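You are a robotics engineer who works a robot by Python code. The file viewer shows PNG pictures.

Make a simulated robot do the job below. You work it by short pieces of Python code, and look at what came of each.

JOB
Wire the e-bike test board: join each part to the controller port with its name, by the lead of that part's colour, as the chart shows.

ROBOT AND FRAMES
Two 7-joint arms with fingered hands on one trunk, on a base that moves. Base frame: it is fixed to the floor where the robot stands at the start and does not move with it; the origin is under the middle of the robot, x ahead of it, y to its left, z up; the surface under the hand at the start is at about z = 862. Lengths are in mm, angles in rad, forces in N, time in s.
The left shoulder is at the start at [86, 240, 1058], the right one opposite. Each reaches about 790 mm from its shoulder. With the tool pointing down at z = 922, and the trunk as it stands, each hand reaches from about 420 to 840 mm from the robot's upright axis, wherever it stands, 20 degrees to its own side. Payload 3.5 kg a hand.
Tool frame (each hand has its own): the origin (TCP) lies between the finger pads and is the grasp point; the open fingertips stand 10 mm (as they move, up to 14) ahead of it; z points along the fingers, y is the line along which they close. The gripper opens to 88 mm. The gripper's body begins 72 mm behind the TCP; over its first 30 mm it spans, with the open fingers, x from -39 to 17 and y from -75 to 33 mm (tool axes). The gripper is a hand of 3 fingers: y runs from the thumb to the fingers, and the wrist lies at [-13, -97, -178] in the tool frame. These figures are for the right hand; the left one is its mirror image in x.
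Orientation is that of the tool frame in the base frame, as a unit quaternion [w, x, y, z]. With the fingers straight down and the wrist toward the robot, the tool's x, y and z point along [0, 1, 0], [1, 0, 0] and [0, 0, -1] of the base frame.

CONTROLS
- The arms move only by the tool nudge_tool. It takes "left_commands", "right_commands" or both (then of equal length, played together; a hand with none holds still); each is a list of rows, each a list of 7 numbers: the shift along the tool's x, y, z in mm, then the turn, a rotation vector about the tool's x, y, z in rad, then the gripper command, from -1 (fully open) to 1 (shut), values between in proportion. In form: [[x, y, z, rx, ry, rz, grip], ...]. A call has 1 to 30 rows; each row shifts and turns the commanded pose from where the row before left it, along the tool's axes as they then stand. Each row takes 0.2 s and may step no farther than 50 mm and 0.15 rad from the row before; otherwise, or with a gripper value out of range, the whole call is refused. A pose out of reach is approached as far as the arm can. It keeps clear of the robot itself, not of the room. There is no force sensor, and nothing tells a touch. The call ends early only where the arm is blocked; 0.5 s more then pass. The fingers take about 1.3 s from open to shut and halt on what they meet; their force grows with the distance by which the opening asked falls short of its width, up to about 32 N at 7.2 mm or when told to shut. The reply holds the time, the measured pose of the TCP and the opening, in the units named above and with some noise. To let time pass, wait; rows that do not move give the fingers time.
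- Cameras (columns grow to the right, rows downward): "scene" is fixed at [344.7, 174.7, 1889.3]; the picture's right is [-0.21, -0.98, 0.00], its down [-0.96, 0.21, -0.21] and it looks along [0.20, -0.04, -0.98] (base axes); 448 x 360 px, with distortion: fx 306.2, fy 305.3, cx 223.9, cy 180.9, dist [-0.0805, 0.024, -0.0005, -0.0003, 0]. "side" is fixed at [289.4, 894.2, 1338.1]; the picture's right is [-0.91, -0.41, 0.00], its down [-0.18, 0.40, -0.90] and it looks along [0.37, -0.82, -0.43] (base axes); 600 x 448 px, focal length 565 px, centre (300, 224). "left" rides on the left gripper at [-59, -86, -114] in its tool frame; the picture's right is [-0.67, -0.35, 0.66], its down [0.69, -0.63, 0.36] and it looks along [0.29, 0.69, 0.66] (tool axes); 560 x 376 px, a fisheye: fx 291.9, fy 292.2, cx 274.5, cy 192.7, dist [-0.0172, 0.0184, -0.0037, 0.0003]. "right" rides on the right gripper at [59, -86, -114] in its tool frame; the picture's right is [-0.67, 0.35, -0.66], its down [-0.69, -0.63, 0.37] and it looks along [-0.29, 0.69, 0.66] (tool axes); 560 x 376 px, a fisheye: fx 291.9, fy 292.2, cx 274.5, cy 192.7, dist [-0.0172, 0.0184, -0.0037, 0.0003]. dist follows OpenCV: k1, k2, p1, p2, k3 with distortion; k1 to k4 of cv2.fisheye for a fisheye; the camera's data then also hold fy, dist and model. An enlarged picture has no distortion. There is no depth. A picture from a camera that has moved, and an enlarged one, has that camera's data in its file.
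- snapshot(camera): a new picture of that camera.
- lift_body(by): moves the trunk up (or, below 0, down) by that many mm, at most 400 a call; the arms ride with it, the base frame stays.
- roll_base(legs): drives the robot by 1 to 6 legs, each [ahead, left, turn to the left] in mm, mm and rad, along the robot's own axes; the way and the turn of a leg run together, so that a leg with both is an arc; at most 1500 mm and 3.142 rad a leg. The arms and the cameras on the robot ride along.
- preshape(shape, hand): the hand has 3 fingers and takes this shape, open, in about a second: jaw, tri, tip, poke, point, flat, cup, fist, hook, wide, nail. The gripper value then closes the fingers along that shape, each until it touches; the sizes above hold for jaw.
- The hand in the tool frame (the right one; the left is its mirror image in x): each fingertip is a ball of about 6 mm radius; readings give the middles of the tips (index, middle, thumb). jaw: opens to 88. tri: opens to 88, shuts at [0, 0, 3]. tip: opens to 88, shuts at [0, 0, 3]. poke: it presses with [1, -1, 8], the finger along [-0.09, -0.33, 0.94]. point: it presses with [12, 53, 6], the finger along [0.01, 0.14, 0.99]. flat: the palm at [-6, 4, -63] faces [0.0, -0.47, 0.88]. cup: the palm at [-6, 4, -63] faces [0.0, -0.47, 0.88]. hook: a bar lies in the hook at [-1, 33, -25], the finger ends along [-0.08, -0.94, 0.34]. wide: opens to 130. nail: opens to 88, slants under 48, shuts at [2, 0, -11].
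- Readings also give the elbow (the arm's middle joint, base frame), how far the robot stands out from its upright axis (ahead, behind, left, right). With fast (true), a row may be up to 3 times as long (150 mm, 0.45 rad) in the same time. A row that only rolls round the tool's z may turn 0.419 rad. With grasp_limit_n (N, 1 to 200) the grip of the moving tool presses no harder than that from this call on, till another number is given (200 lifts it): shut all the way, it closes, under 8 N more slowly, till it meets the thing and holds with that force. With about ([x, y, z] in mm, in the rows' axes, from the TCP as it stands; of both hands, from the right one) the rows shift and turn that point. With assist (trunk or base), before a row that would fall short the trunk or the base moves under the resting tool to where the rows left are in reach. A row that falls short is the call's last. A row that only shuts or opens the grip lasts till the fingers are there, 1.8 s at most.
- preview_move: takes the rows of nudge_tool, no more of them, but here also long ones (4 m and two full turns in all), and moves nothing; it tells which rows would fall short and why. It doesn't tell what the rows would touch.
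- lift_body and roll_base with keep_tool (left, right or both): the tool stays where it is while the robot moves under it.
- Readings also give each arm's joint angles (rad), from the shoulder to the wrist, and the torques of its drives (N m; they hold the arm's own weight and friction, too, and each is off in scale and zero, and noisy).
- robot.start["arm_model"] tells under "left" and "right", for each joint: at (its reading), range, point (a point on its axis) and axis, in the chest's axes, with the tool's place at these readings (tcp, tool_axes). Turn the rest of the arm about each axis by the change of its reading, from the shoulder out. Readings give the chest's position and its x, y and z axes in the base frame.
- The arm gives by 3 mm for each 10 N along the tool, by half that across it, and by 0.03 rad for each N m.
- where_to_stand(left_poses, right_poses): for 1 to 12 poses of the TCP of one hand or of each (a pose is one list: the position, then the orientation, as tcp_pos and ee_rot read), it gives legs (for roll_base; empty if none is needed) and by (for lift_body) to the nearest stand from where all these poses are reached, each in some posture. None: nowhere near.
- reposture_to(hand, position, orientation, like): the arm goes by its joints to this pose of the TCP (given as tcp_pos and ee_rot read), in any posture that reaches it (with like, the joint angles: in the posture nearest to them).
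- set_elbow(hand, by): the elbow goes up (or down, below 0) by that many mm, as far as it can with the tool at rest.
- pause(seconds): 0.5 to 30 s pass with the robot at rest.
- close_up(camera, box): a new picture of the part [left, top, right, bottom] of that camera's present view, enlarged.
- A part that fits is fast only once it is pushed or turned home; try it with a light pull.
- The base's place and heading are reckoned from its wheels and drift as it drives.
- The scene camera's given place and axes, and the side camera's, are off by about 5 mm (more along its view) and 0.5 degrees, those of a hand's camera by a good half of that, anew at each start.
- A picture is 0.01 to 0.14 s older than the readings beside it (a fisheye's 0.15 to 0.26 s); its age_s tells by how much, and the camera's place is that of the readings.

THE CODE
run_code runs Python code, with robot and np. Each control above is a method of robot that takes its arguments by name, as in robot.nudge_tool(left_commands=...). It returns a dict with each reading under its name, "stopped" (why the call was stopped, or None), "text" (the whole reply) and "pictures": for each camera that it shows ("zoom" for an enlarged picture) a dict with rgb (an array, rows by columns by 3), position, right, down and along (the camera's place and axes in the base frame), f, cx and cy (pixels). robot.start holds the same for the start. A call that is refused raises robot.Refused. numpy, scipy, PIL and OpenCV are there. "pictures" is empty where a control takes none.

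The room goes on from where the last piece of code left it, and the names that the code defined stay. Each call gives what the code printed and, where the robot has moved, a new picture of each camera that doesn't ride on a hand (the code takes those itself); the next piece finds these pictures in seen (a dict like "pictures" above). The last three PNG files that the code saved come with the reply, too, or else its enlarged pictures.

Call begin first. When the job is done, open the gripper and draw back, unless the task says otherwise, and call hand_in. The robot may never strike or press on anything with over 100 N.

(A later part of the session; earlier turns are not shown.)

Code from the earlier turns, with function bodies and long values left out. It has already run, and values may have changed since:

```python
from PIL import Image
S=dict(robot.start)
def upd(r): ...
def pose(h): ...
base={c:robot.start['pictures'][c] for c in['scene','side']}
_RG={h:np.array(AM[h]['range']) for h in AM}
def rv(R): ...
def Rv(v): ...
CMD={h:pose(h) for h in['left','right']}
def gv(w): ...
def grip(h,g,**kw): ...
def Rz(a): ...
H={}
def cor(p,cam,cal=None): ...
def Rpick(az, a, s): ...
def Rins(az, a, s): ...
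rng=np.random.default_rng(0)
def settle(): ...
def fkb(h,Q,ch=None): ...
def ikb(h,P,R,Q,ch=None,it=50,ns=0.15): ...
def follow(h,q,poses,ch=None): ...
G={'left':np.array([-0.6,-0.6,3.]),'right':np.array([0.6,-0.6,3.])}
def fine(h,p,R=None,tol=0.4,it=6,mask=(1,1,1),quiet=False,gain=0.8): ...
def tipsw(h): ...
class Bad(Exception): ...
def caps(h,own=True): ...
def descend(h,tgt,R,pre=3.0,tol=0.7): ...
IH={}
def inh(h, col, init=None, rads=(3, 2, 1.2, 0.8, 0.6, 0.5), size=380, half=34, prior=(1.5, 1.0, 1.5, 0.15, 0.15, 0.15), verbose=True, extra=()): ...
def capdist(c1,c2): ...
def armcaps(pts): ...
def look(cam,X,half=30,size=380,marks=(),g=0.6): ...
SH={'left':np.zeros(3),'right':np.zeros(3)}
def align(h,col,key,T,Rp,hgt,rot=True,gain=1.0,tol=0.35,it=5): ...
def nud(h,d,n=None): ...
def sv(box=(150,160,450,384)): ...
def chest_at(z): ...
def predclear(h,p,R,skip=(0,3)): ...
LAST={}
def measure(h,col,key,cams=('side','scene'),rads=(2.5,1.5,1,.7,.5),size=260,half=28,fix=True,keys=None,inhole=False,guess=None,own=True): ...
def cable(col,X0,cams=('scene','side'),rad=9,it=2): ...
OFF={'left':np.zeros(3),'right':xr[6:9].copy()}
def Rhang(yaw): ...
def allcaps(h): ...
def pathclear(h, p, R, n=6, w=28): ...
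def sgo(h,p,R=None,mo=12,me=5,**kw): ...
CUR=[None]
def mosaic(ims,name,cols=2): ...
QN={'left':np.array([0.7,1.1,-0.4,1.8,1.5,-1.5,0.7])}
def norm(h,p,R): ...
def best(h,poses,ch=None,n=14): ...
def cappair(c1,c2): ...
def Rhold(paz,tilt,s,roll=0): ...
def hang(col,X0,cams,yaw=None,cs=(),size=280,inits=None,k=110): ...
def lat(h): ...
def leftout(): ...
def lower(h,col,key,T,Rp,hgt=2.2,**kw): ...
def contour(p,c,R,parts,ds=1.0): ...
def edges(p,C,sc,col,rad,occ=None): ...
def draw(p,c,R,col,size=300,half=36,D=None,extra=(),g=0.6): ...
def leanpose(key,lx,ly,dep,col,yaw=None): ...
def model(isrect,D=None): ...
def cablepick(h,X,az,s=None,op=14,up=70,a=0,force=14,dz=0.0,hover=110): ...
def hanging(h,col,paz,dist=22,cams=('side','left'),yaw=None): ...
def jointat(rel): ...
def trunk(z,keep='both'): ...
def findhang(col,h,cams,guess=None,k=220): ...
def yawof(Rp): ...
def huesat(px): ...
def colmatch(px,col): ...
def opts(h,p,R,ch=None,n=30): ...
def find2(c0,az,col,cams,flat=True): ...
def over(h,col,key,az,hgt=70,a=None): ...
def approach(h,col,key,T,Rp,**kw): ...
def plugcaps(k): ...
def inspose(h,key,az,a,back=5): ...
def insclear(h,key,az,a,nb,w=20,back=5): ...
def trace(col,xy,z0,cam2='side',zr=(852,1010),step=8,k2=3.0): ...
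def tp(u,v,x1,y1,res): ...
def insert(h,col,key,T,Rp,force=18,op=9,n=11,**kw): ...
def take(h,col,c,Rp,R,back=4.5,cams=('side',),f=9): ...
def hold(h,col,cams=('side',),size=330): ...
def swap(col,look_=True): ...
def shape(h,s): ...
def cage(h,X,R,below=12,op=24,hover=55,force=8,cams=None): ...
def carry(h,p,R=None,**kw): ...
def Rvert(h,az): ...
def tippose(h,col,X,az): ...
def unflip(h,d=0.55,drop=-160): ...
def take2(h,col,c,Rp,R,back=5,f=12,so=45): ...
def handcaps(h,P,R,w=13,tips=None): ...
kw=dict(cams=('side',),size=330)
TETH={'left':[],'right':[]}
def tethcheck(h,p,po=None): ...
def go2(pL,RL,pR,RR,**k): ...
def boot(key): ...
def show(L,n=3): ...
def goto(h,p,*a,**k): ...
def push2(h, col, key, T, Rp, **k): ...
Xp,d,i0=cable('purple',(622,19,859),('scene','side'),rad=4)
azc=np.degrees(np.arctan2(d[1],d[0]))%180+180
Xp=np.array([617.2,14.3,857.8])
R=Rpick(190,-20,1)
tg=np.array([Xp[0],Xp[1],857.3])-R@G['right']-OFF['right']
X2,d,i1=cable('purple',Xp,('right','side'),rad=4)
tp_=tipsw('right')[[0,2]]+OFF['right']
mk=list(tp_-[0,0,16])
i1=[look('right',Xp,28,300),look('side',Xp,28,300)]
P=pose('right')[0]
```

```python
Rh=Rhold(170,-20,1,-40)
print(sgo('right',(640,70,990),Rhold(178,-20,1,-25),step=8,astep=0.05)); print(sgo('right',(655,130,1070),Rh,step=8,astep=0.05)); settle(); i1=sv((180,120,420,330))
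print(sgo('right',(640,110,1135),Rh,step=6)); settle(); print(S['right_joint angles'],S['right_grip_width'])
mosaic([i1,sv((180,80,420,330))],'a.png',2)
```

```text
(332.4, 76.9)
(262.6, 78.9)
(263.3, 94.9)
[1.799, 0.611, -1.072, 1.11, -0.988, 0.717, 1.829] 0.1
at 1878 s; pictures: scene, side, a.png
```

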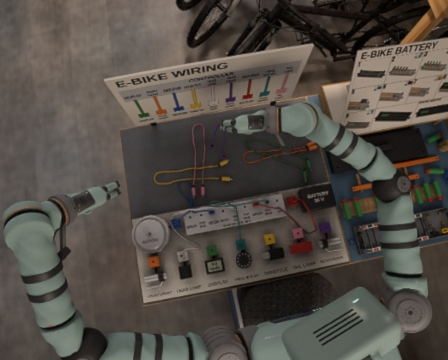

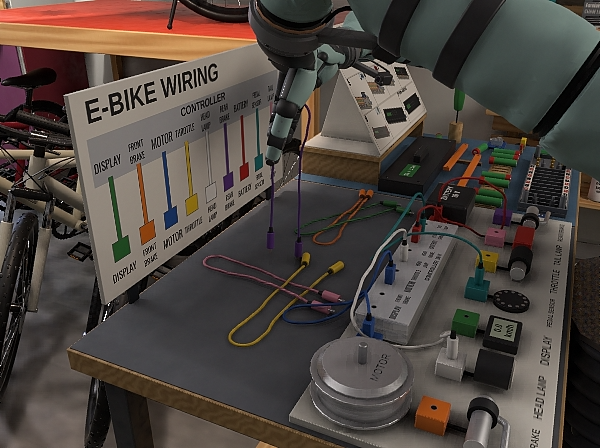

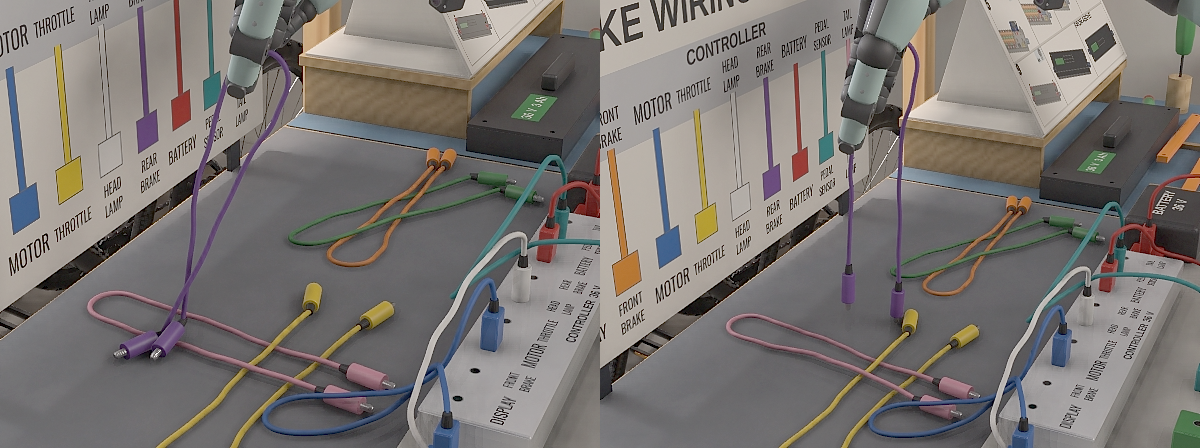

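```python
print(sgo('right',(600,70,1175),Rh,step=5)); trunk(1200)
norm('left',(500,400,1170),Rpick(60,0,1)); upd(robot.set_elbow(hand='left',by=40)); upd(robot.pause(seconds=3))
P=pose('right')[0]
cF,RF,i0=hang('purple',P+[32,5,-235],('side','scene'),size=260,k=160)
X,d,i1=cable('purple',cF+[0,0,172],('side','scene'),rad=14); mosaic(i0+i1+[look('side',P-[0,0,120],160,300)],'a.png',5)
```

```text
(269.4, 92.6)
trunk z 1197.8
[ 0.89  1.43 -0.24  1.58  2.2  -1.74  0.37] 0.66 0.0
left repost [ 501.4  400.6 1169.1] [0.908, 1.459, -0.276, 1.585, 2.224, -1.712, 0.36] [174.3, 515.4, 1220.5]
hang [624.   75.3 931.7] lean [-0.1 -0.3] yaw 180.0 ['102/140', '62/102'] []
cable [ 619.    76.2 1103.7] [-0.01 -0.04  1.  ] cond [1.32 0.5 ]
at 1896 s; pictures: scene, side, a.png
```

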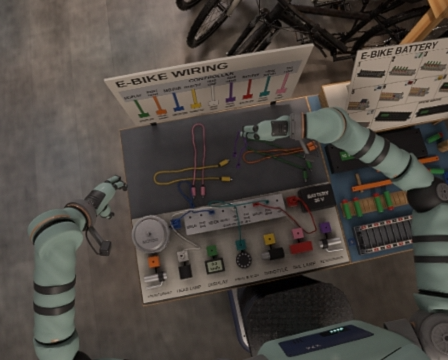

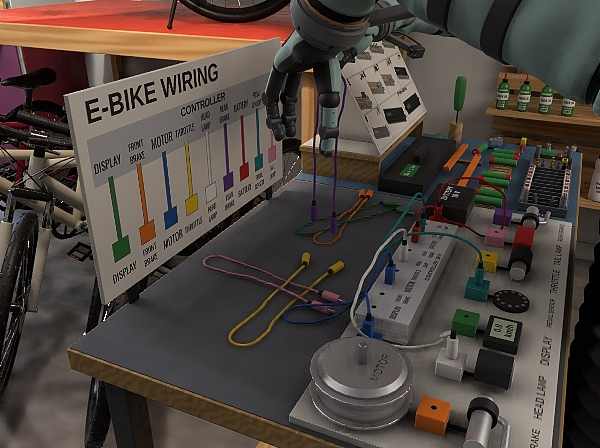

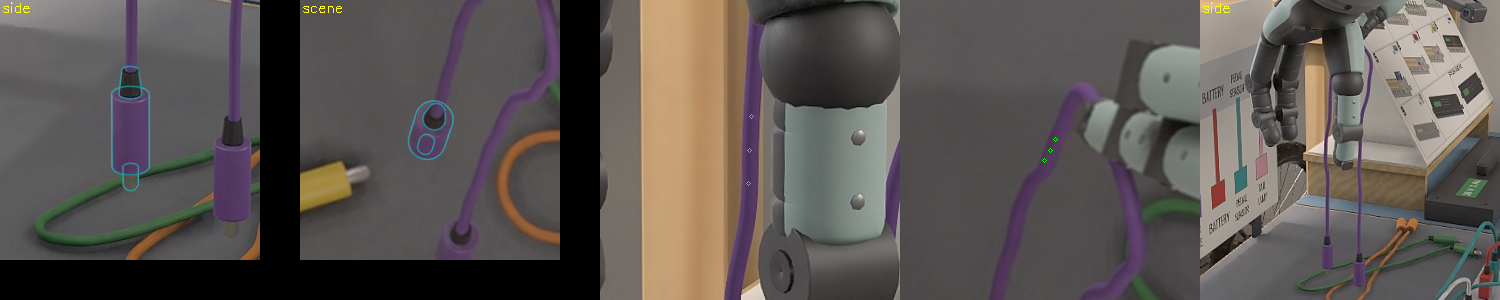

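```python
X=np.array([619,76.4,1098.]); Rc=Rpick(-90,70,-1)
print(sgo('left',(580,280,1150),Rpick(90,-30,1))); print(pathclear('left',X+13*Rc[:,2],Rc))
ims=cage('left',X,Rc,below=13,op=26,force=10)
RHL=Rhold(0,0,1,60)
f=follow('left',S['left_joint angles'],[((610,90,1100),Rc@Rz(-45)),((610,90,1100),RHL),((560,60,1290),RHL)]); print([(round(float(y[0]),2),round(float(y[1])),y[2].round(1)) for y in f],np.degrees(rv(Rc.T@RHL)))
mosaic(ims+[look('side',X,90,300)],'a.png',3)
```

```text
(183.8, 171.0)
(51.9, 125.6)
(61.3, 132.8) ([(133.9, 'fore', 'a_p_white'), (134.0, 'm', 'chart'), (134.5, 'm', 'chart')], 1.01, 0.0) [0.983, 0.929, -0.644, 1.518, 1.901, -0.653, 1.009]
w 0.0
[(0.92, 0, array([ 1.3,  1. , -1. ,  1.5,  1.9, -1. ,  2. ])), (0.26, 152, array([ 1.7,  0.1, -0.4,  0.4,  1.3, -2.5, -0.1])), (0.07, 163, array([ 2.1,  0.1, -0.3,  0.3,  1.4, -2.8, -0.1]))] [97.52 97.52 45.48]
at 1912 s; pictures: scene, side, a.png
```

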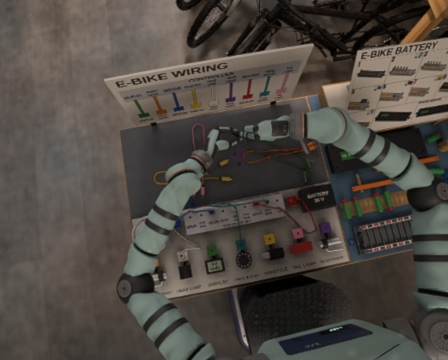

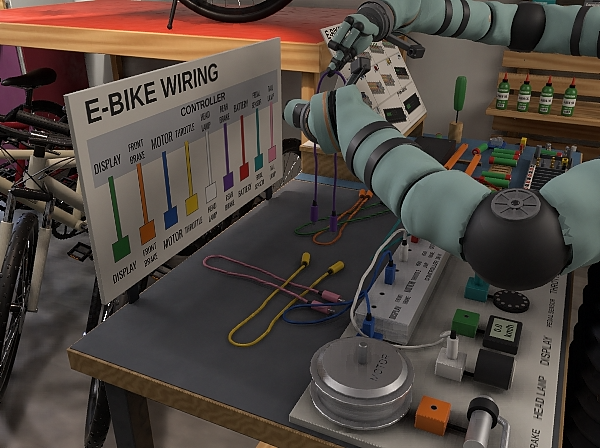

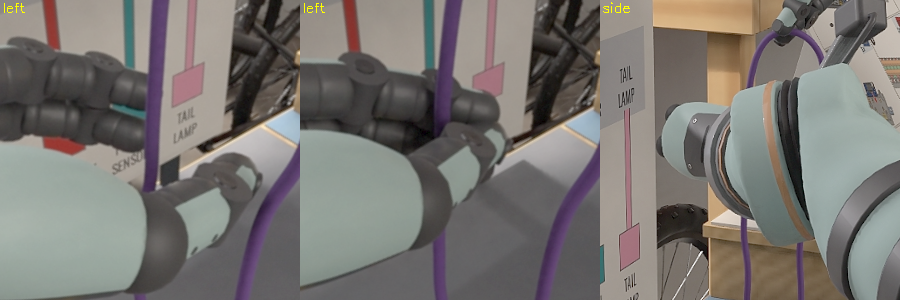

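```python
RHL=Rhold(0,0,1,-60); print(np.degrees(rv(Rc.T@RHL)).round(0))
f=follow('left',S['left_joint angles'],[((590,80,1240),RHL),((560,60,1290),RHL),((545,120,1175),RHL)]); print([(round(float(y[0]),2),round(float(y[1])),y[2].round(1)) for y in f])
go2((600,75,1230),None,(570,55,1290),None,step=8)
go2((595,75,1240),Rc@Rv(rv(Rc.T@RHL)*0.6),(540,50,1265),None,step=8)
grip('right',gv(40)); settle(); print(sgo('right',(530,-10,1290),step=10)); print(sgo('right',(470,-150,1200),Rins(-150,60,1)))
print(sgo('left',(570,60,1310),RHL,step=6,astep=0.05)); print(S['left_joint angles'],S['left_elbow']); shape('right','tri'); G['right']=np.array([-0.4,0.8,3.]); grip('right',gv(26)); upd(robot.pause(seconds=3))
P=pose('left')[0]; mosaic([look('left',P,45,400),look('side',P-[0,0,190],170,400),look('scene',P-[0,0,190],170,400)],'a.png',3)
```

```text
[ 8.  8. 90.]
[(0.43, 0, array([ 1.2,  0.4,  0.2,  1. ,  2.4, -1.8, -0.4])), (0.49, 0, array([ 1.3,  0.3,  0.2,  1.2,  2.3, -1.8, -0.3])), (0.43, 0, array([ 1. ,  0.3,  0.3,  1.3,  2.4, -2. , -0.3]))]
go2 44 125 0.0 0.1 [2.1 3. ]
go2 42 112 0.0 0.1 [1.1 2.4]
(51.0, 188.7)
(102.2, 178.8)
(212.2, 113.5)
[1.316, 0.515, -0.098, 1.086, 2.553, -1.527, -0.438] [346.3, 306.4, 1159.0]
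at 1939 s; pictures: scene, side, a.png
```

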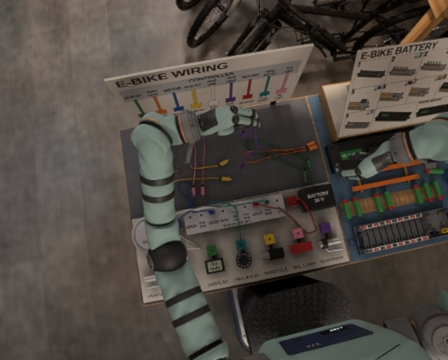

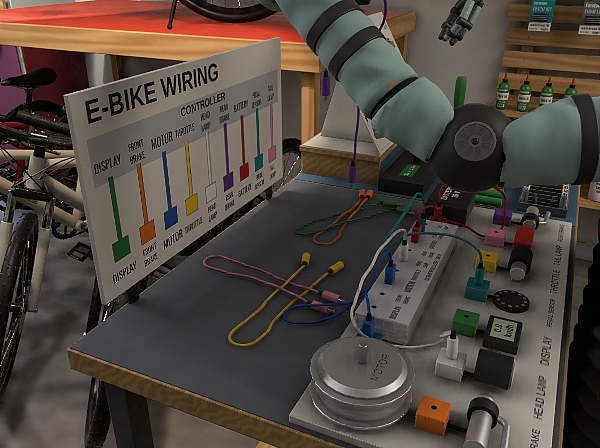

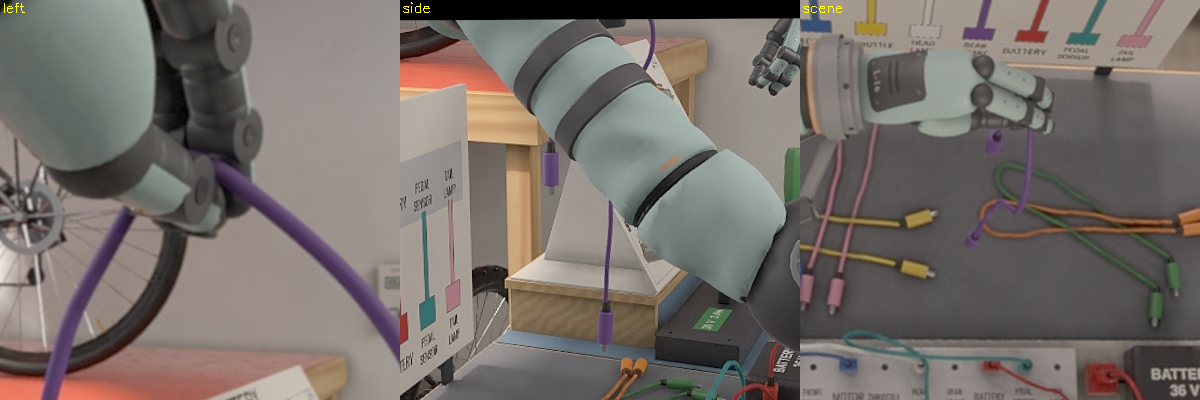

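```python
upd(robot.set_elbow(hand='left',by=100)); print(S['left_joint angles'],S['left_elbow']); upd(robot.pause(seconds=1))
cS,RS,i0=hang('purple',(590,70,1155),('side','scene'),size=260,k=140)
c,Rp,i1=hang('purple',(535,70,1000),('side','scene'),size=260,k=140); print(pose('left')[0]-cS,pose('left')[0]-c)
R=Rins(-140,68,1); print(best('right',[(c,R)])[0])
ims=take2('right','purple',c,Rp,R,f=10); mosaic(i0+i1+ims,'a.png',6)
```

```text
[1.733, -0.089, 1.377, 1.096, 1.963, -2.85, 0.255] [344.5, 133.6, 1211.7]
hang [ 609.4   66.6 1147.2] lean [ 0.3 -0.2] yaw 0.0 ['132/152', '69/104'] []
hang [ 549.3   68.1 1011.3] lean [-1.   2.8] yaw 0.0 ['134/144', '23/102'] []
[-38.37  -8.   163.45] [ 21.7   -9.53 299.33]
[0.83]
(124.1, 78.5)
in tool [-0.7 -0.6  9.4] a=66.6 side=-1.5 tip [ 8.2 -1.1 29.9] ['74/139'] w 24.9 | world dir [-0.   -0.04 -1.  ]
lat [ 2.8  5.8 -1.4]
in tool [-0.6 -0.5  9.2] a=75.3 side=-5.9 tip [ 5.  -2.8 30.7] ['21/137'] w 5.6 | world dir [ 0.16 -0.   -0.99]
w 5.1 5.6 lat [ 1.8  6.  -1.3] [[6.0, 2.6, 2.3], [-6.8, 8.5, 4.0], [0.8, -9.8, 1.7]] [1.609, 0.456, -1.333, 1.028, -1.265, 1.293, 1.096]
at 1961 s; pictures: scene, side, a.png
```

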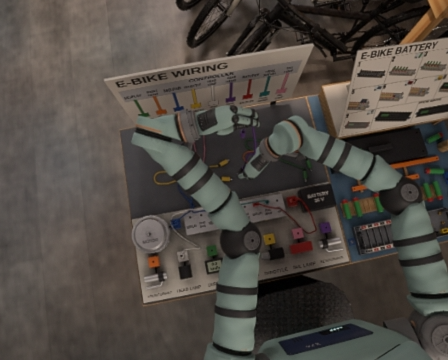

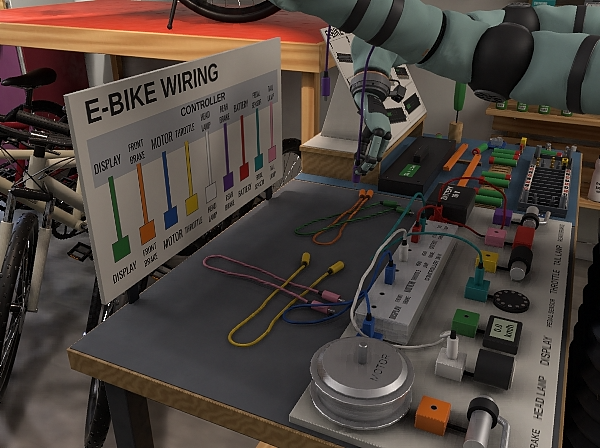

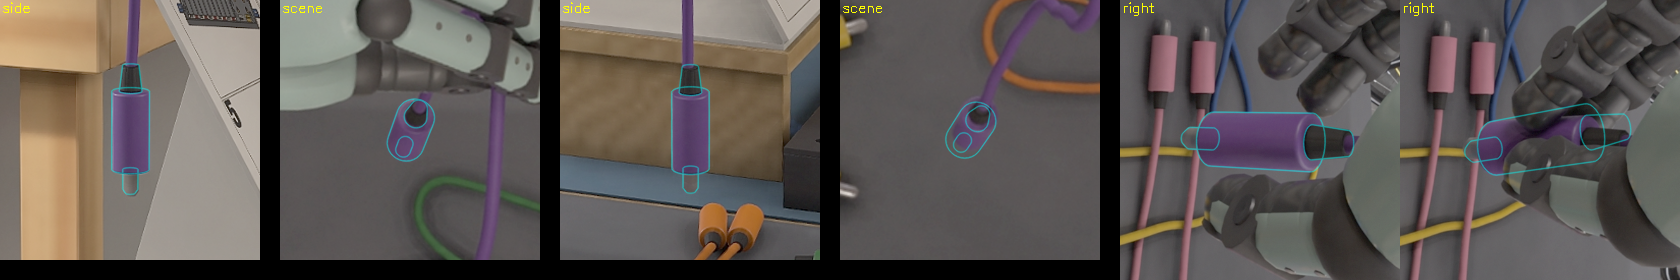

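```python
def centre_close(h,col,back=5,f=10,reopen=False):
    if reopen: grip(h,gv(26)); upd(robot.pause(seconds=2.5)); P,RR=pose(h); IH[h]=(IH[h][0],RR.T@Rhang(0))
    for i in range(4):
        i0=inh(h,col,size=280,prior=(3,3,3,.02,.02,.02),rads=(4,3,2,1.2,.8,.6),verbose=False); l=lat(h); print('lat',np.round(l,1),end='; ')
        if abs(l[0])>6 or abs(l[1]-back)>6: Image.fromarray(i0).save('a.png'); raise Bad('plug not between the fingers')
        if abs(l[0])<0.9 and abs(l[1]-back)<2 and abs(l[2])<2.5: break
        P,RR=pose(h); ct,Rt=IH[h]; e=RR@(ct-G[h]-back*Rt[:,0]); nud(h,e*0.9); P2,R2=pose(h); IH[h]=(R2.T@(P+RR@ct-P2),R2.T@RR@Rt)
    grip(h,1,grasp_limit_n=6); upd(robot.pause(seconds=1)); w0=S[h+'_grip_width']; grip(h,1,grasp_limit_n=f); settle()
    ct,Rt=IH[h]; w=np.cross(Rt[:,0],[0,0,1.]); Rt=Rv(w*0.5)@Rt; IH[h]=(np.array([0,1.2,3.])+lat(h)[1]*Rt[:,0],Rt)
    i1=inh(h,col,size=280,prior=(1.5,1,1.5,.15,.15,.15)); print('w',w0,S[h+'_grip_width'],'lat',np.round(lat(h),1),S[h+'_fingertips'],S[h+'_joint angles'])
    return [i0,i1]
def take2(h,col,c,Rp,R,back=5,f=10,so=45):
    zt=R[:,2].copy(); zt[2]=0; zt/=np.linalg.norm(zt); tg=c-OFF[h]+[0,0,back]-R@G[h]
    print(sgo(h,tg-zt*so,R,mo=8,step=15)); goto(h,tg,step=6,quiet=True); settle()
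    P,RR=pose(h); SH[h]=OFF[h].copy(); IH[h]=(RR.T@(c-OFF[h]-P),RR.T@Rp)
    return centre_close(h,col,back,f)
ims=centre_close('right','purple',reopen=True); mosaic(ims,'a.png',2)
print(capdist(allcaps('left'),allcaps('right')))
```

```text
lat [ 4.6  7.1 -0.2]; lat [0.1 4.5 0.7]; in tool [-1.9  0.5  7.4] a=74.8 side=-4.0 tip [ 4.  -1.  28.9] ['38/136'] w 5.3 | world dir [ 0.13  0.02 -0.99]
w 4.9 5.3 lat [ 2.6  3.9 -0.3] [[8.4, 3.0, 3.2], [-6.7, 10.1, 2.4], [0.5, -9.1, 2.2]] [1.609, 0.438, -1.335, 0.995, -1.264, 1.302, 1.079]
97.70012142318507
at 1970 s; pictures: scene, side, a.png
```

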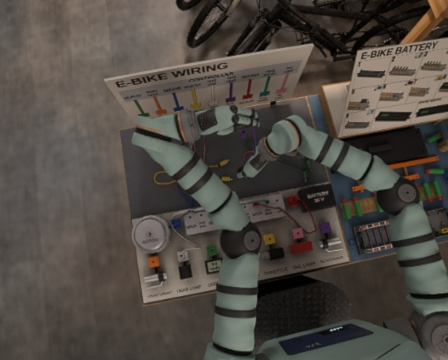

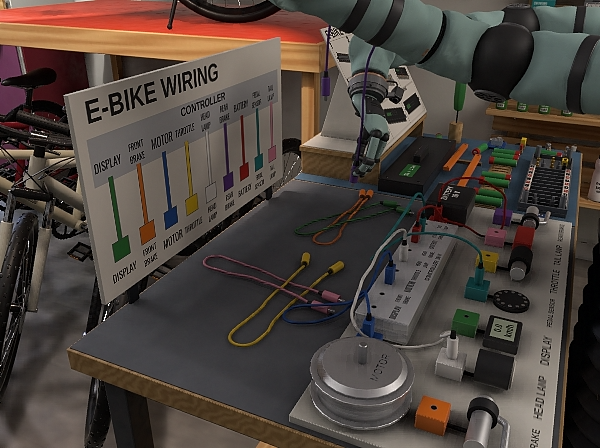

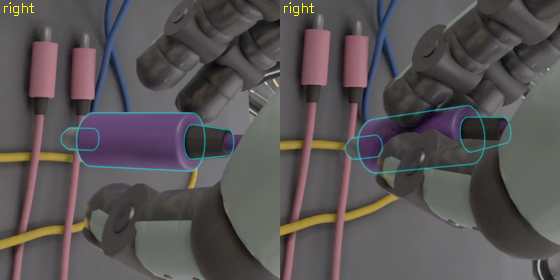

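```python
grip('right',gv(26)); goto('right',CMD['right'][0],Rins(-140,60,1),quiet=True); upd(robot.pause(seconds=3))
P,RR=pose('right'); c,Rp,ims=hang('purple',P+OFF['right']+RR@G['right']-[0,0,5],('right','side','scene'),cs=[(a+OFF['right'],b+OFF['right'],r-1) for a,b,r in caps('right')],k=80,size=260)
off=OFF['right']+LAST['moved']['right']; IH['right']=(RR.T@(c-off-P),RR.T@Rp); print(np.round(lat('right'),1))
zt=RR[:,2].copy(); zt[2]=0; zt/=np.linalg.norm(zt); e=c-off+[0,0,5]+1.5*zt-RR@G['right']-P; print(e); nud('right',e)
i2=look('right',c,35,260)
grip('right',1,grasp_limit_n=6); upd(robot.pause(seconds=1)); grip('right',1,grasp_limit_n=10); settle(); print(S['right_grip_width'],S['right_fingertips'])
Rt=Rpick(0,72,1).T; IH['right']=(np.array([0,1.2,3.])+5*Rt[:,0],Rt); mosaic(ims+[i2]+hold('right','purple',size=260),'a.png',6)
```

```text
hang [ 549.    66.9 1011.2] lean [-0.3 -0.3] yaw 180.0 ['68/142', '81/143', '45/99'] [array([-2.5, -0.1, -1. ])]
[-3.2  2.2 -2.7]
[ 0.4  -3.22  2.8 ]
5.1 [[7.2, 4.2, 3.0], [-6.1, 9.1, 4.4], [-0.4, -10.6, 2.0]]
hold [ 555.5   70.  1011.9] a=70 side=1 lat [ 2.4  7.8 -1. ] tips along [-5.2 -8.9] radial [10.5 10.6] opp 101 w 5.1 ['28/136', '96/145'] sh [0.8 1.3 0.4]
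at 1981 s; pictures: scene, side, a.png
```

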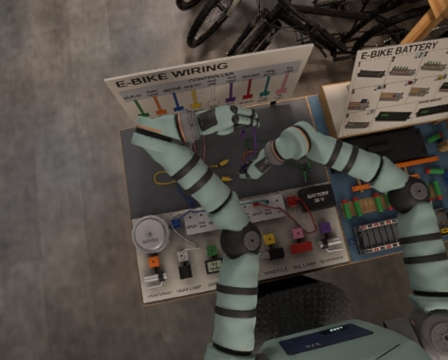

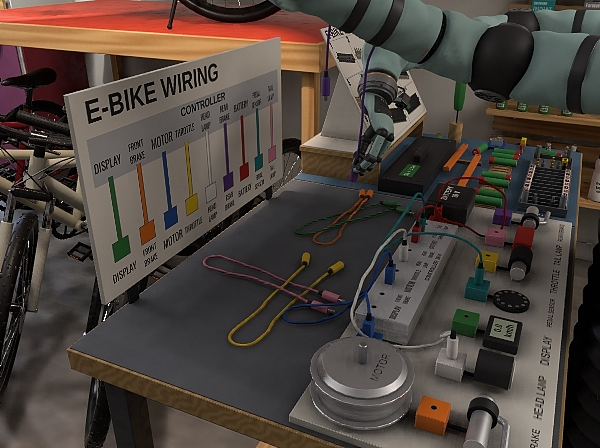

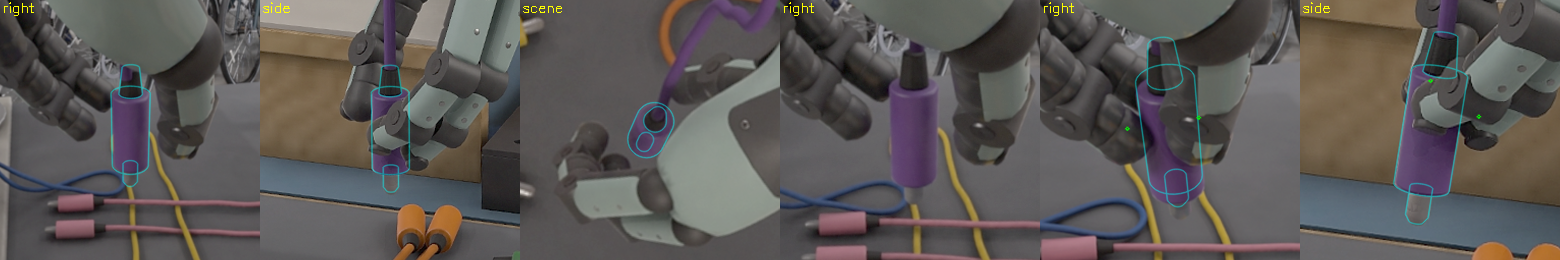

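```python
def viewclear(cs,X,cam='side'):
    o=cor(base[cam],cam)['position']; X=np.array(X,float); return capdist(cs,[(X+(o-X)*t0,X+(o-X)*(t0+.1),0) for t0 in np.arange(0.03,0.8,0.1)])
def holdsearch(h,p,X,orients,oc=None,n=10):
    out=[]; sg=1 if h=='left' else -1
    for o_ in orients:
        R=Rhold(o_[0],o_[1],1,o_[2]); Q=np.tile(QN[h],(n,1))+rng.normal(size=(n,7))*[.4,.4,.6,.3,.7,.4,1.]
        Q,e,m,pts=ikb(h,np.tile(p,(n,1)).astype(float),np.tile(R,(n,1,1)),np.clip(Q,*_RG[h].T),it=30,ns=0.03)
        for i in range(n):
            if e[i]>2 or Q[i,5]*sg>-0.3 or Q[i,1]>1.45: continue
            cs=handcaps(h,np.array(p,float),R,2)+armcaps(pts[i]); v=viewclear(cs,X); d=capdist(cs,oc) if oc else 99
            out.append((min(m[i],.6)+min(v,40)/100+min(d,40)/100,o_,round(float(m[i]),2),round(v),round(d),pts[i,3].round(0),Q[i].round(1)))
    out.sort(key=lambda o:-o[0]); seen=[]
    for o_ in out:
        if o_[1] not in seen: seen.append(o_[1]); print(o_[1:])
        if len(seen)>5: break
pI,RI=tippose('right','purple',H['c_purple']-[0,0,8],-120); mI,QI=best('right',[(pI,RI)]); print(mI,QI.round(1)); oc=handcaps('right',pI,RI,14)+armcaps(fkb('right',QI)[2][0])
holdsearch('left',(540,150,1165),H['c_purple']+[0,0,15],[(az,a_,ro) for az in(0,25,50) for a_ in(0,25) for ro in(0,-25,-50)],oc)
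```

```text
[0.82] [[ 1.6  0.4 -1.6  1.2 -1.   1.2  0.8]]
((0, 25, 0), 0.76, 58, 105, array([ 299.,  417., 1183.]), array([ 1.2,  1. , -0.5,  1.7,  2.1, -1.6, -0.3]))
((25, 0, 0), 0.69, 47, 110, array([ 330.,  358., 1152.]), array([ 1.2,  0.7, -0.3,  1.5,  2.1, -2.2,  0.4]))
((25, 0, -25), 0.71, 52, 117, array([ 272.,  441., 1146.]), array([ 1.1,  1. , -0.4,  1.7,  2.2, -1.3, -0.1]))
((25, 25, 0), 0.68, 48, 102, array([ 308.,  401., 1163.]), array([ 1.2,  0.9, -0.5,  1.8,  1.8, -1.8,  0.3]))
((25, 25, -25), 0.6, 106, 112, array([ 234.,  480., 1233.]), array([ 1.3,  1.3, -0.9,  1.9,  1.9, -0.7, -0.4]))
((50, 0, 0), 0.83, 107, 114, array([ 291.,  424., 1252.]), array([ 1.5,  1.1, -0.9,  1.7,  2. , -1.5,  0.7]))
at 1981 s; pictures: none, as the robot has not moved
```

```python
TETH['left']=[('other',290)]; TETH['right']=[('other',290)]
print(sgo('left',(570,90,1270),Rhold(15,0,1,-40),step=8,astep=0.05),S['left_joint angles'],S['left_elbow'])
print(sgo('left',(570,140,1240),Rhold(40,0,1,-20),step=8,astep=0.05),S['left_joint angles'],S['left_elbow'])
print(S['right_fingertips'])
```

```text
(110.7, 168.6) [1.494, -0.042, 0.881, 1.372, 1.888, -2.717, 0.353] [347.3, 162.4, 1155.3]
(113.5, 148.2) [1.269, 0.272, 0.309, 1.585, 1.731, -2.438, 0.618] [346.4, 258.8, 1119.3]
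[[7.1, 3.8, 2.1], [-6.1, 8.1, 3.0], [-0.4, -10.6, 2.0]]
at 1987 s; pictures: scene, side
```

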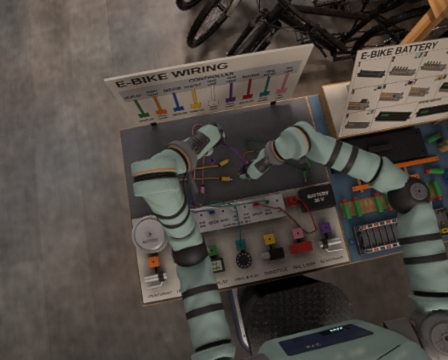

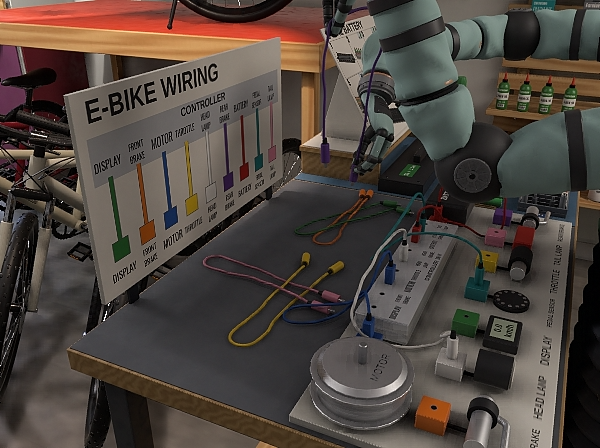

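```python
print(sgo('left',(545,150,1230),Rhold(50,0,1,-10),step=8,astep=0.05),S['left_joint angles'],S['left_elbow'])
upd(robot.set_elbow(hand='left',by=110)); print(S['left_joint angles'],S['left_elbow'])
for tz in(1198,1150,1110): print(tz,best('right',[tippose('right','purple',H['c_purple']-[0,0,8],az) for az in(-90,-100,-110,-120)],chest_at(tz))[0].round(2))
trunk(1150); print(S['left_joint angles'],S['left_elbow'])
p,R=tippose('right','purple',(480,70,1000),-115); print(carry('right',p,R,step=8,astep=0.05))
print(sgo('left',(505,140,1215),step=8)); p,R=tippose('right','purple',(415,72,985),-105); print(carry('right',p,R,step=8,astep=0.05),S['right_fingertips'])
Image.fromarray(sv((300,100,540,320))).save('b.png')
```

```text
(123.4, 130.2) [1.255, 0.517, 0.01, 1.681, 1.874, -2.424, 0.974] [341.1, 316.4, 1139.5]
[1.468, 1.091, -0.693, 1.691, 1.965, -1.538, 0.698] [289.2, 426.0, 1245.2]
1198 [0.56 0.66 0.74 0.81]
1150 [0.7  0.79 0.84 0.89]
1110 [0.79 0.85 0.87 0.96]
trunk z 1154.2
[1.62, 1.117, -0.688, 1.653, 2.07, -1.635, 0.745] [303.7, 421.2, 1227.8]
(95.3, 80.1)
(71.8, 232.5)
(78.0, 74.3) [[5.8, 3.2, 2.1], [-7.6, 9.0, 3.1], [-1.9, -10.1, 1.8]]
at 2004 s; pictures: scene, side, b.png
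```

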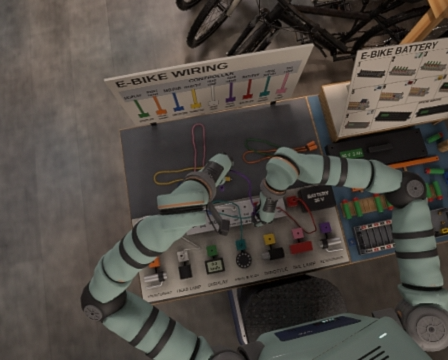

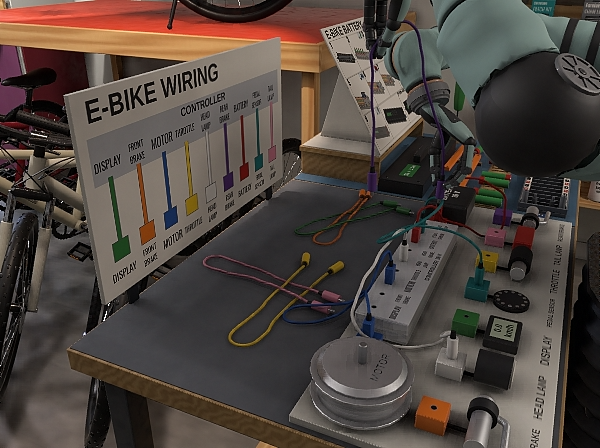

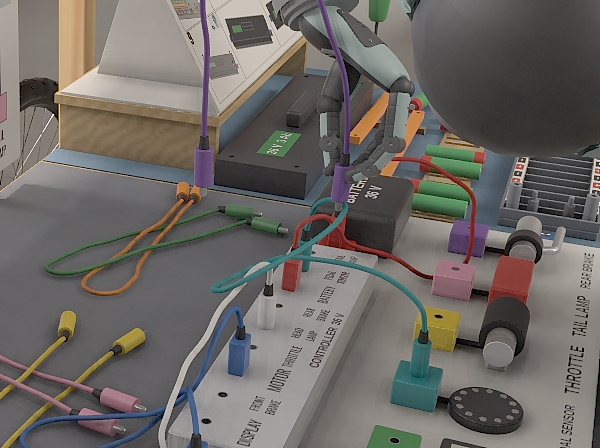

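```python
TETH['left']=[('other',265)]; TETH['right']=[('other',265)]
print(carry('right',CMD['right'][0]+[6,0,28],step=5)); upd(robot.pause(seconds=1.5))
Image.fromarray(sv((340,130,520,310))).save('b.png'); mosaic([look('right',(440,90,940),110,450),look('scene',(440,90,940),110,450),look('left',(440,90,940),110,450)],'a.png',3)
```

```text
(70.0, 83.7)
at 2008 s; pictures: scene, side, b.png, a.png
```

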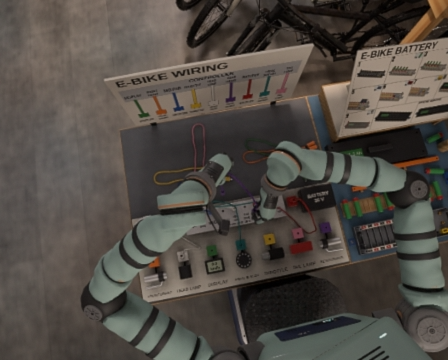

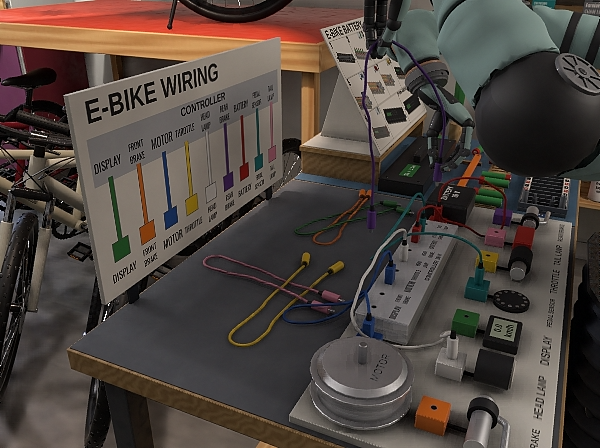

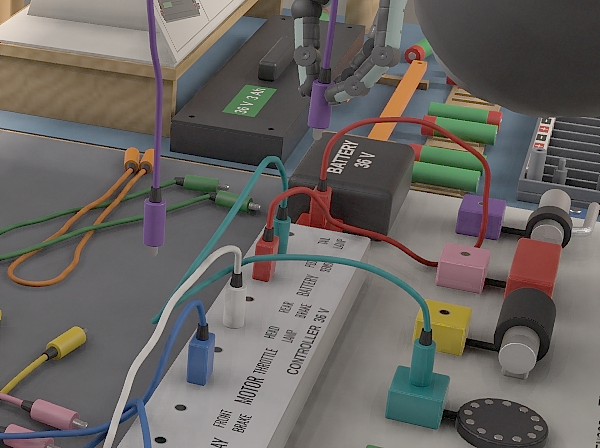

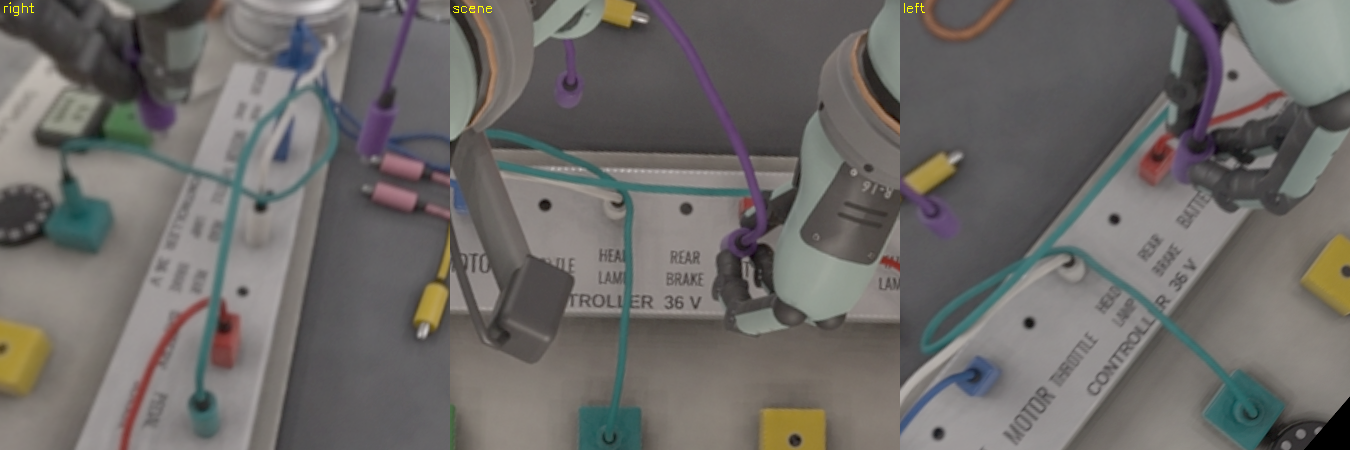

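```python
TETH['left']=[('other',262)]; TETH['right']=[('other',262)]
p,R=tippose('right','purple',(412,76,908),-100); go2((490,140,1150),None,p,R,step=8); settle()
i0=hold('right','purple',size=300)
p,R=tippose('right','purple',H['c_purple']+[0,0,11],-100); print(carry('right',p,R,step=5,me=-5)); settle(); CUR[0]='c_purple'
T,Rp,ims=measure('right','purple','c_purple',**kw); mosaic(i0+ims,'a.png',4); Image.fromarray(sv((340,130,520,310))).save('b.png'); print(S['right_fingertips'])
```

```text
go2 66 37 0.0 6.0 [1.2 4.1]
hold [413.5  71.4 929.7] a=69 side=6 lat [ 2.2  5.2 -2.4] tips along [-2.9 -7.2] radial [9.6 8.7] opp 96 w 6.0 ['16/136', '106/143'] sh [ 0.8  0.7 -0.2]
(62.1, 21.5)
tip [-0.5 -1.5  7.3] lean [ 2.1 -0.1] 21/135 96/141 a=70 ct [-1.3 -0.1 11.8] sh [ 0.6 -0.   1. ][2] w 5.6 err [-0.3 -2.6 -2.3] tq 12.4
[[6.8, 3.4, 1.5], [-8.3, 8.9, 4.1], [1.3, -9.5, 1.8]]
at 2014 s; pictures: scene, side, a.png, b.png
```

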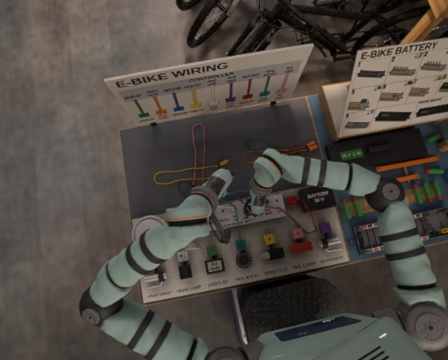

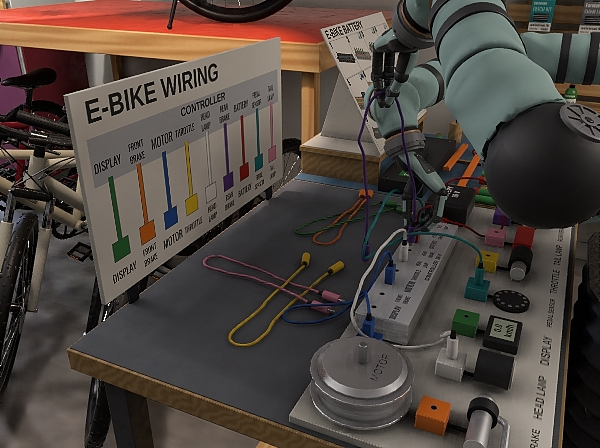

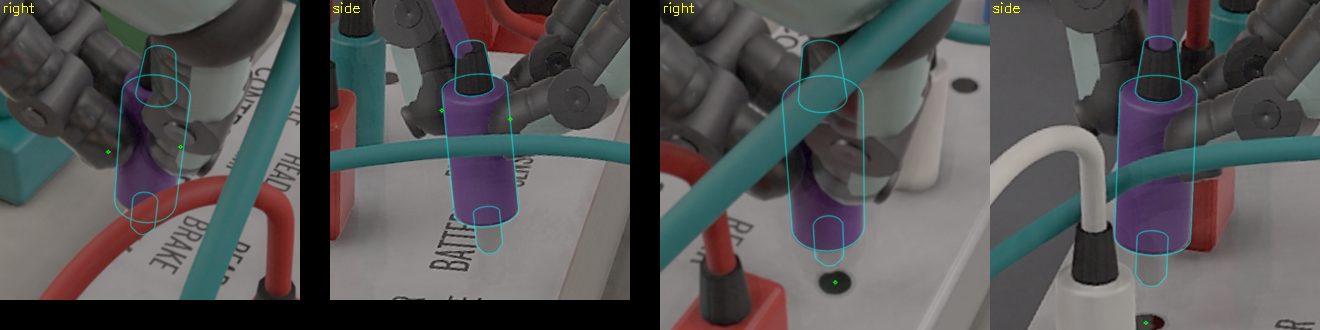

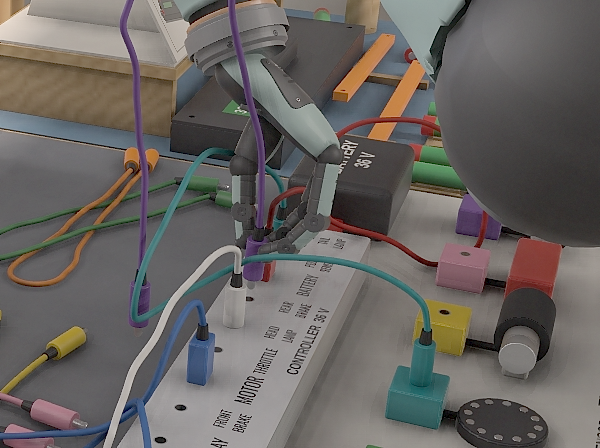

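```python
kw3=dict(cams=('side','left'),size=330)
T,Rp,i0=measure('right','purple','c_purple',**kw3)
align('right','purple','c_purple',T,Rp,4); T,Rp,i1=measure('right','purple','c_purple',**kw3)
mosaic(i0+i1,'a.png',3)
```

```text
tip [-0.6 -1.9  7.4] lean [ 2.1 -1.3] 21/135 93/141 83/159 a=69 ct [-1.4 -0.1 11.7] sh [ 0.5 -0.   1. ][2, 1] w 5.6 err [-0.3 -2.6 -2.3] tq 12.4
tip [ 0.2 -0.7  4.5] lean [-0.4 -1.1] 24/136 91/141 84/158 a=67 ct [ 0.2 -0.8 11.6] sh [-0.1  0.9  1.4][1, 1] w 5.6 err [ 0.3 -2.4 -1.6] tq 12.3
at 2018 s; pictures: scene, side, a.png
```

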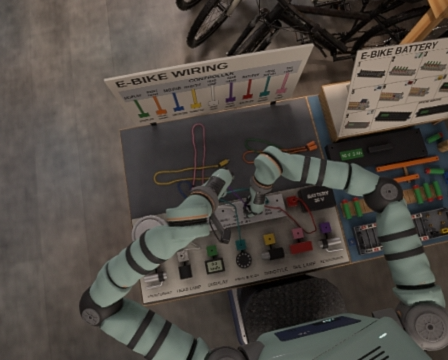

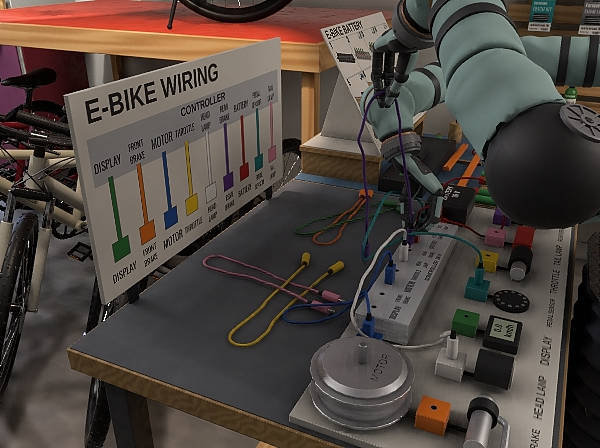

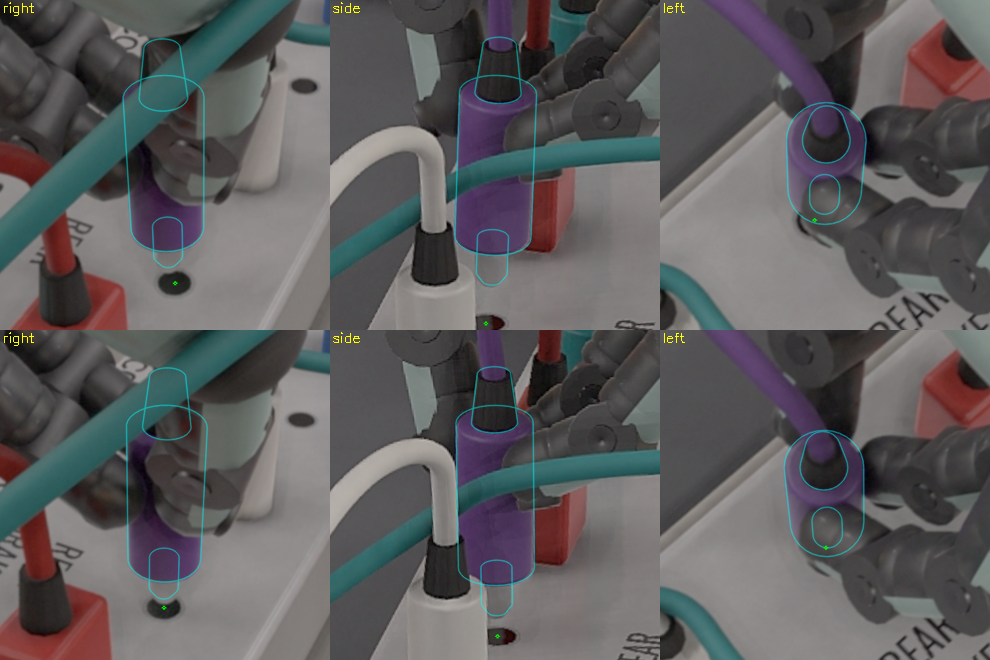

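```python
TETH['right']=[]; TETH['left']=[]
T,Rp=lower('right','purple','c_purple',T,Rp,**kw3)
assert np.linalg.norm((T-H['c_purple'])[:2])<1.5 and np.linalg.norm(Rp[:2,0])<0.07
ok,T,Rp,ims=insert('right','purple','c_purple',T,Rp,force=12,op=8,**kw3); mosaic(ims,'a.png',3); print(S['right_fingertips'])
```

```text
tip [ 0.2 -0.6  2.9] lean [ 0.4 -2. ] 23/137 74/143 90/161 a=66 ct [-1.   1.3 10.2] sh [1.2 0.9 0.9][1, 1] w 4.3 err [ 0.9 -3.4 -1.9] tq 12.1
tip [ 0.2 -0.4  0.6] lean [-1.1 -6.2] 23/139 68/136 84/160 a=62 ct [-1.1  1.2 10. ] sh [2.1 1.  0.5][1, 1] w 2.8 err [ 0.6 -2.1 -0.6] tq 11.4
tip [-0.  -0.7 -1.2] lean [ 1.  -8.3] 11/141 10/134 9/155 a=60 ct [0.4 1.8 8.8] sh [0.9 2.3 0.8][2, 1] w 0.2 err [ 1.9 -1.5 -0.9] tq 12.9
grip or fit doubtful [[7.7, 2.5, 2.7], [-7.7, 1.2, 0.8], [1.5, -2.9, 1.2]]
depth 1.2 of 8.5
ok False ['c_white', 'c_blue', 'p_blue', 'p_white', 'c_red', 'p_red', 'c_teal', 'p_teal']
[[7.7, 2.5, 2.7], [-7.7, 1.2, 0.8], [1.5, -2.9, 1.2]]
at 2026 s; pictures: scene, side, a.png
```

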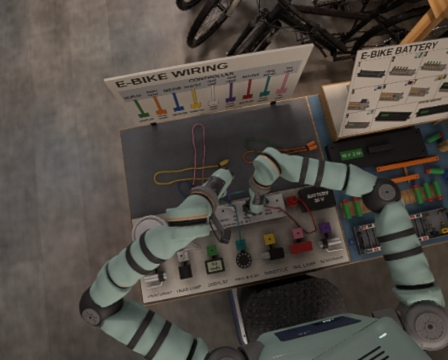

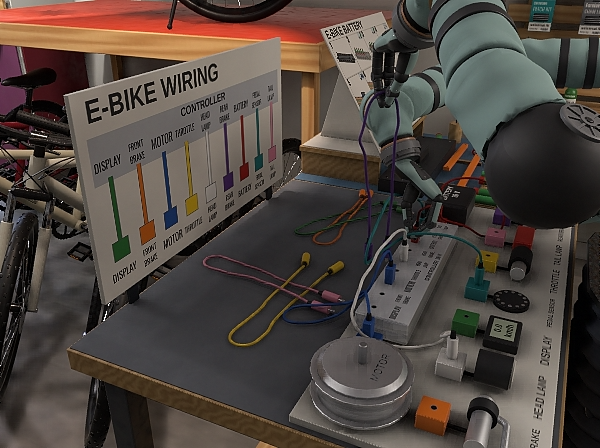

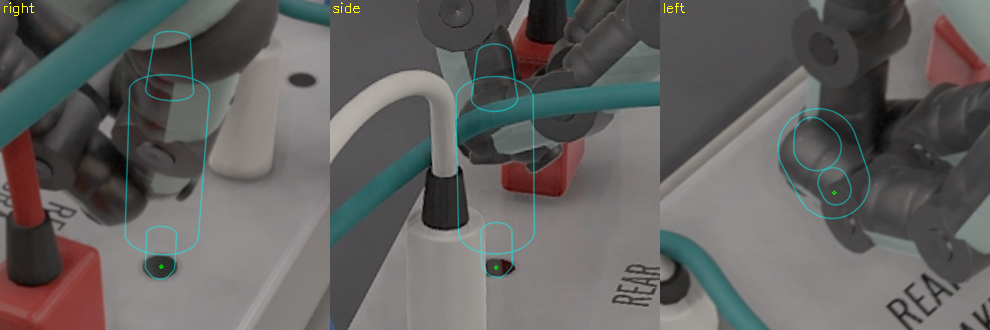

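```python
CUR[0]=None; grip('right',gv(22)); RR=pose('right')[1]
goto('right',CMD['right'][0]-25*RR[:,2]+[-8,0,5],step=6,quiet=True,contact=True); goto('right',CMD['right'][0]-40*RR[:,2]+[-10,0,60],step=10,quiet=True); print(sgo('right',(420,-80,1100),Rins(-130,68,1)))
settle(); i1=sv((320,60,500,300)); mosaic([i1,look('scene',(480,110,950),110,448),look('right',(480,110,950),130,448)],'a.png',3)
```

```text
(86.0, 106.4)
at 2038 s; pictures: scene, side, a.png
```

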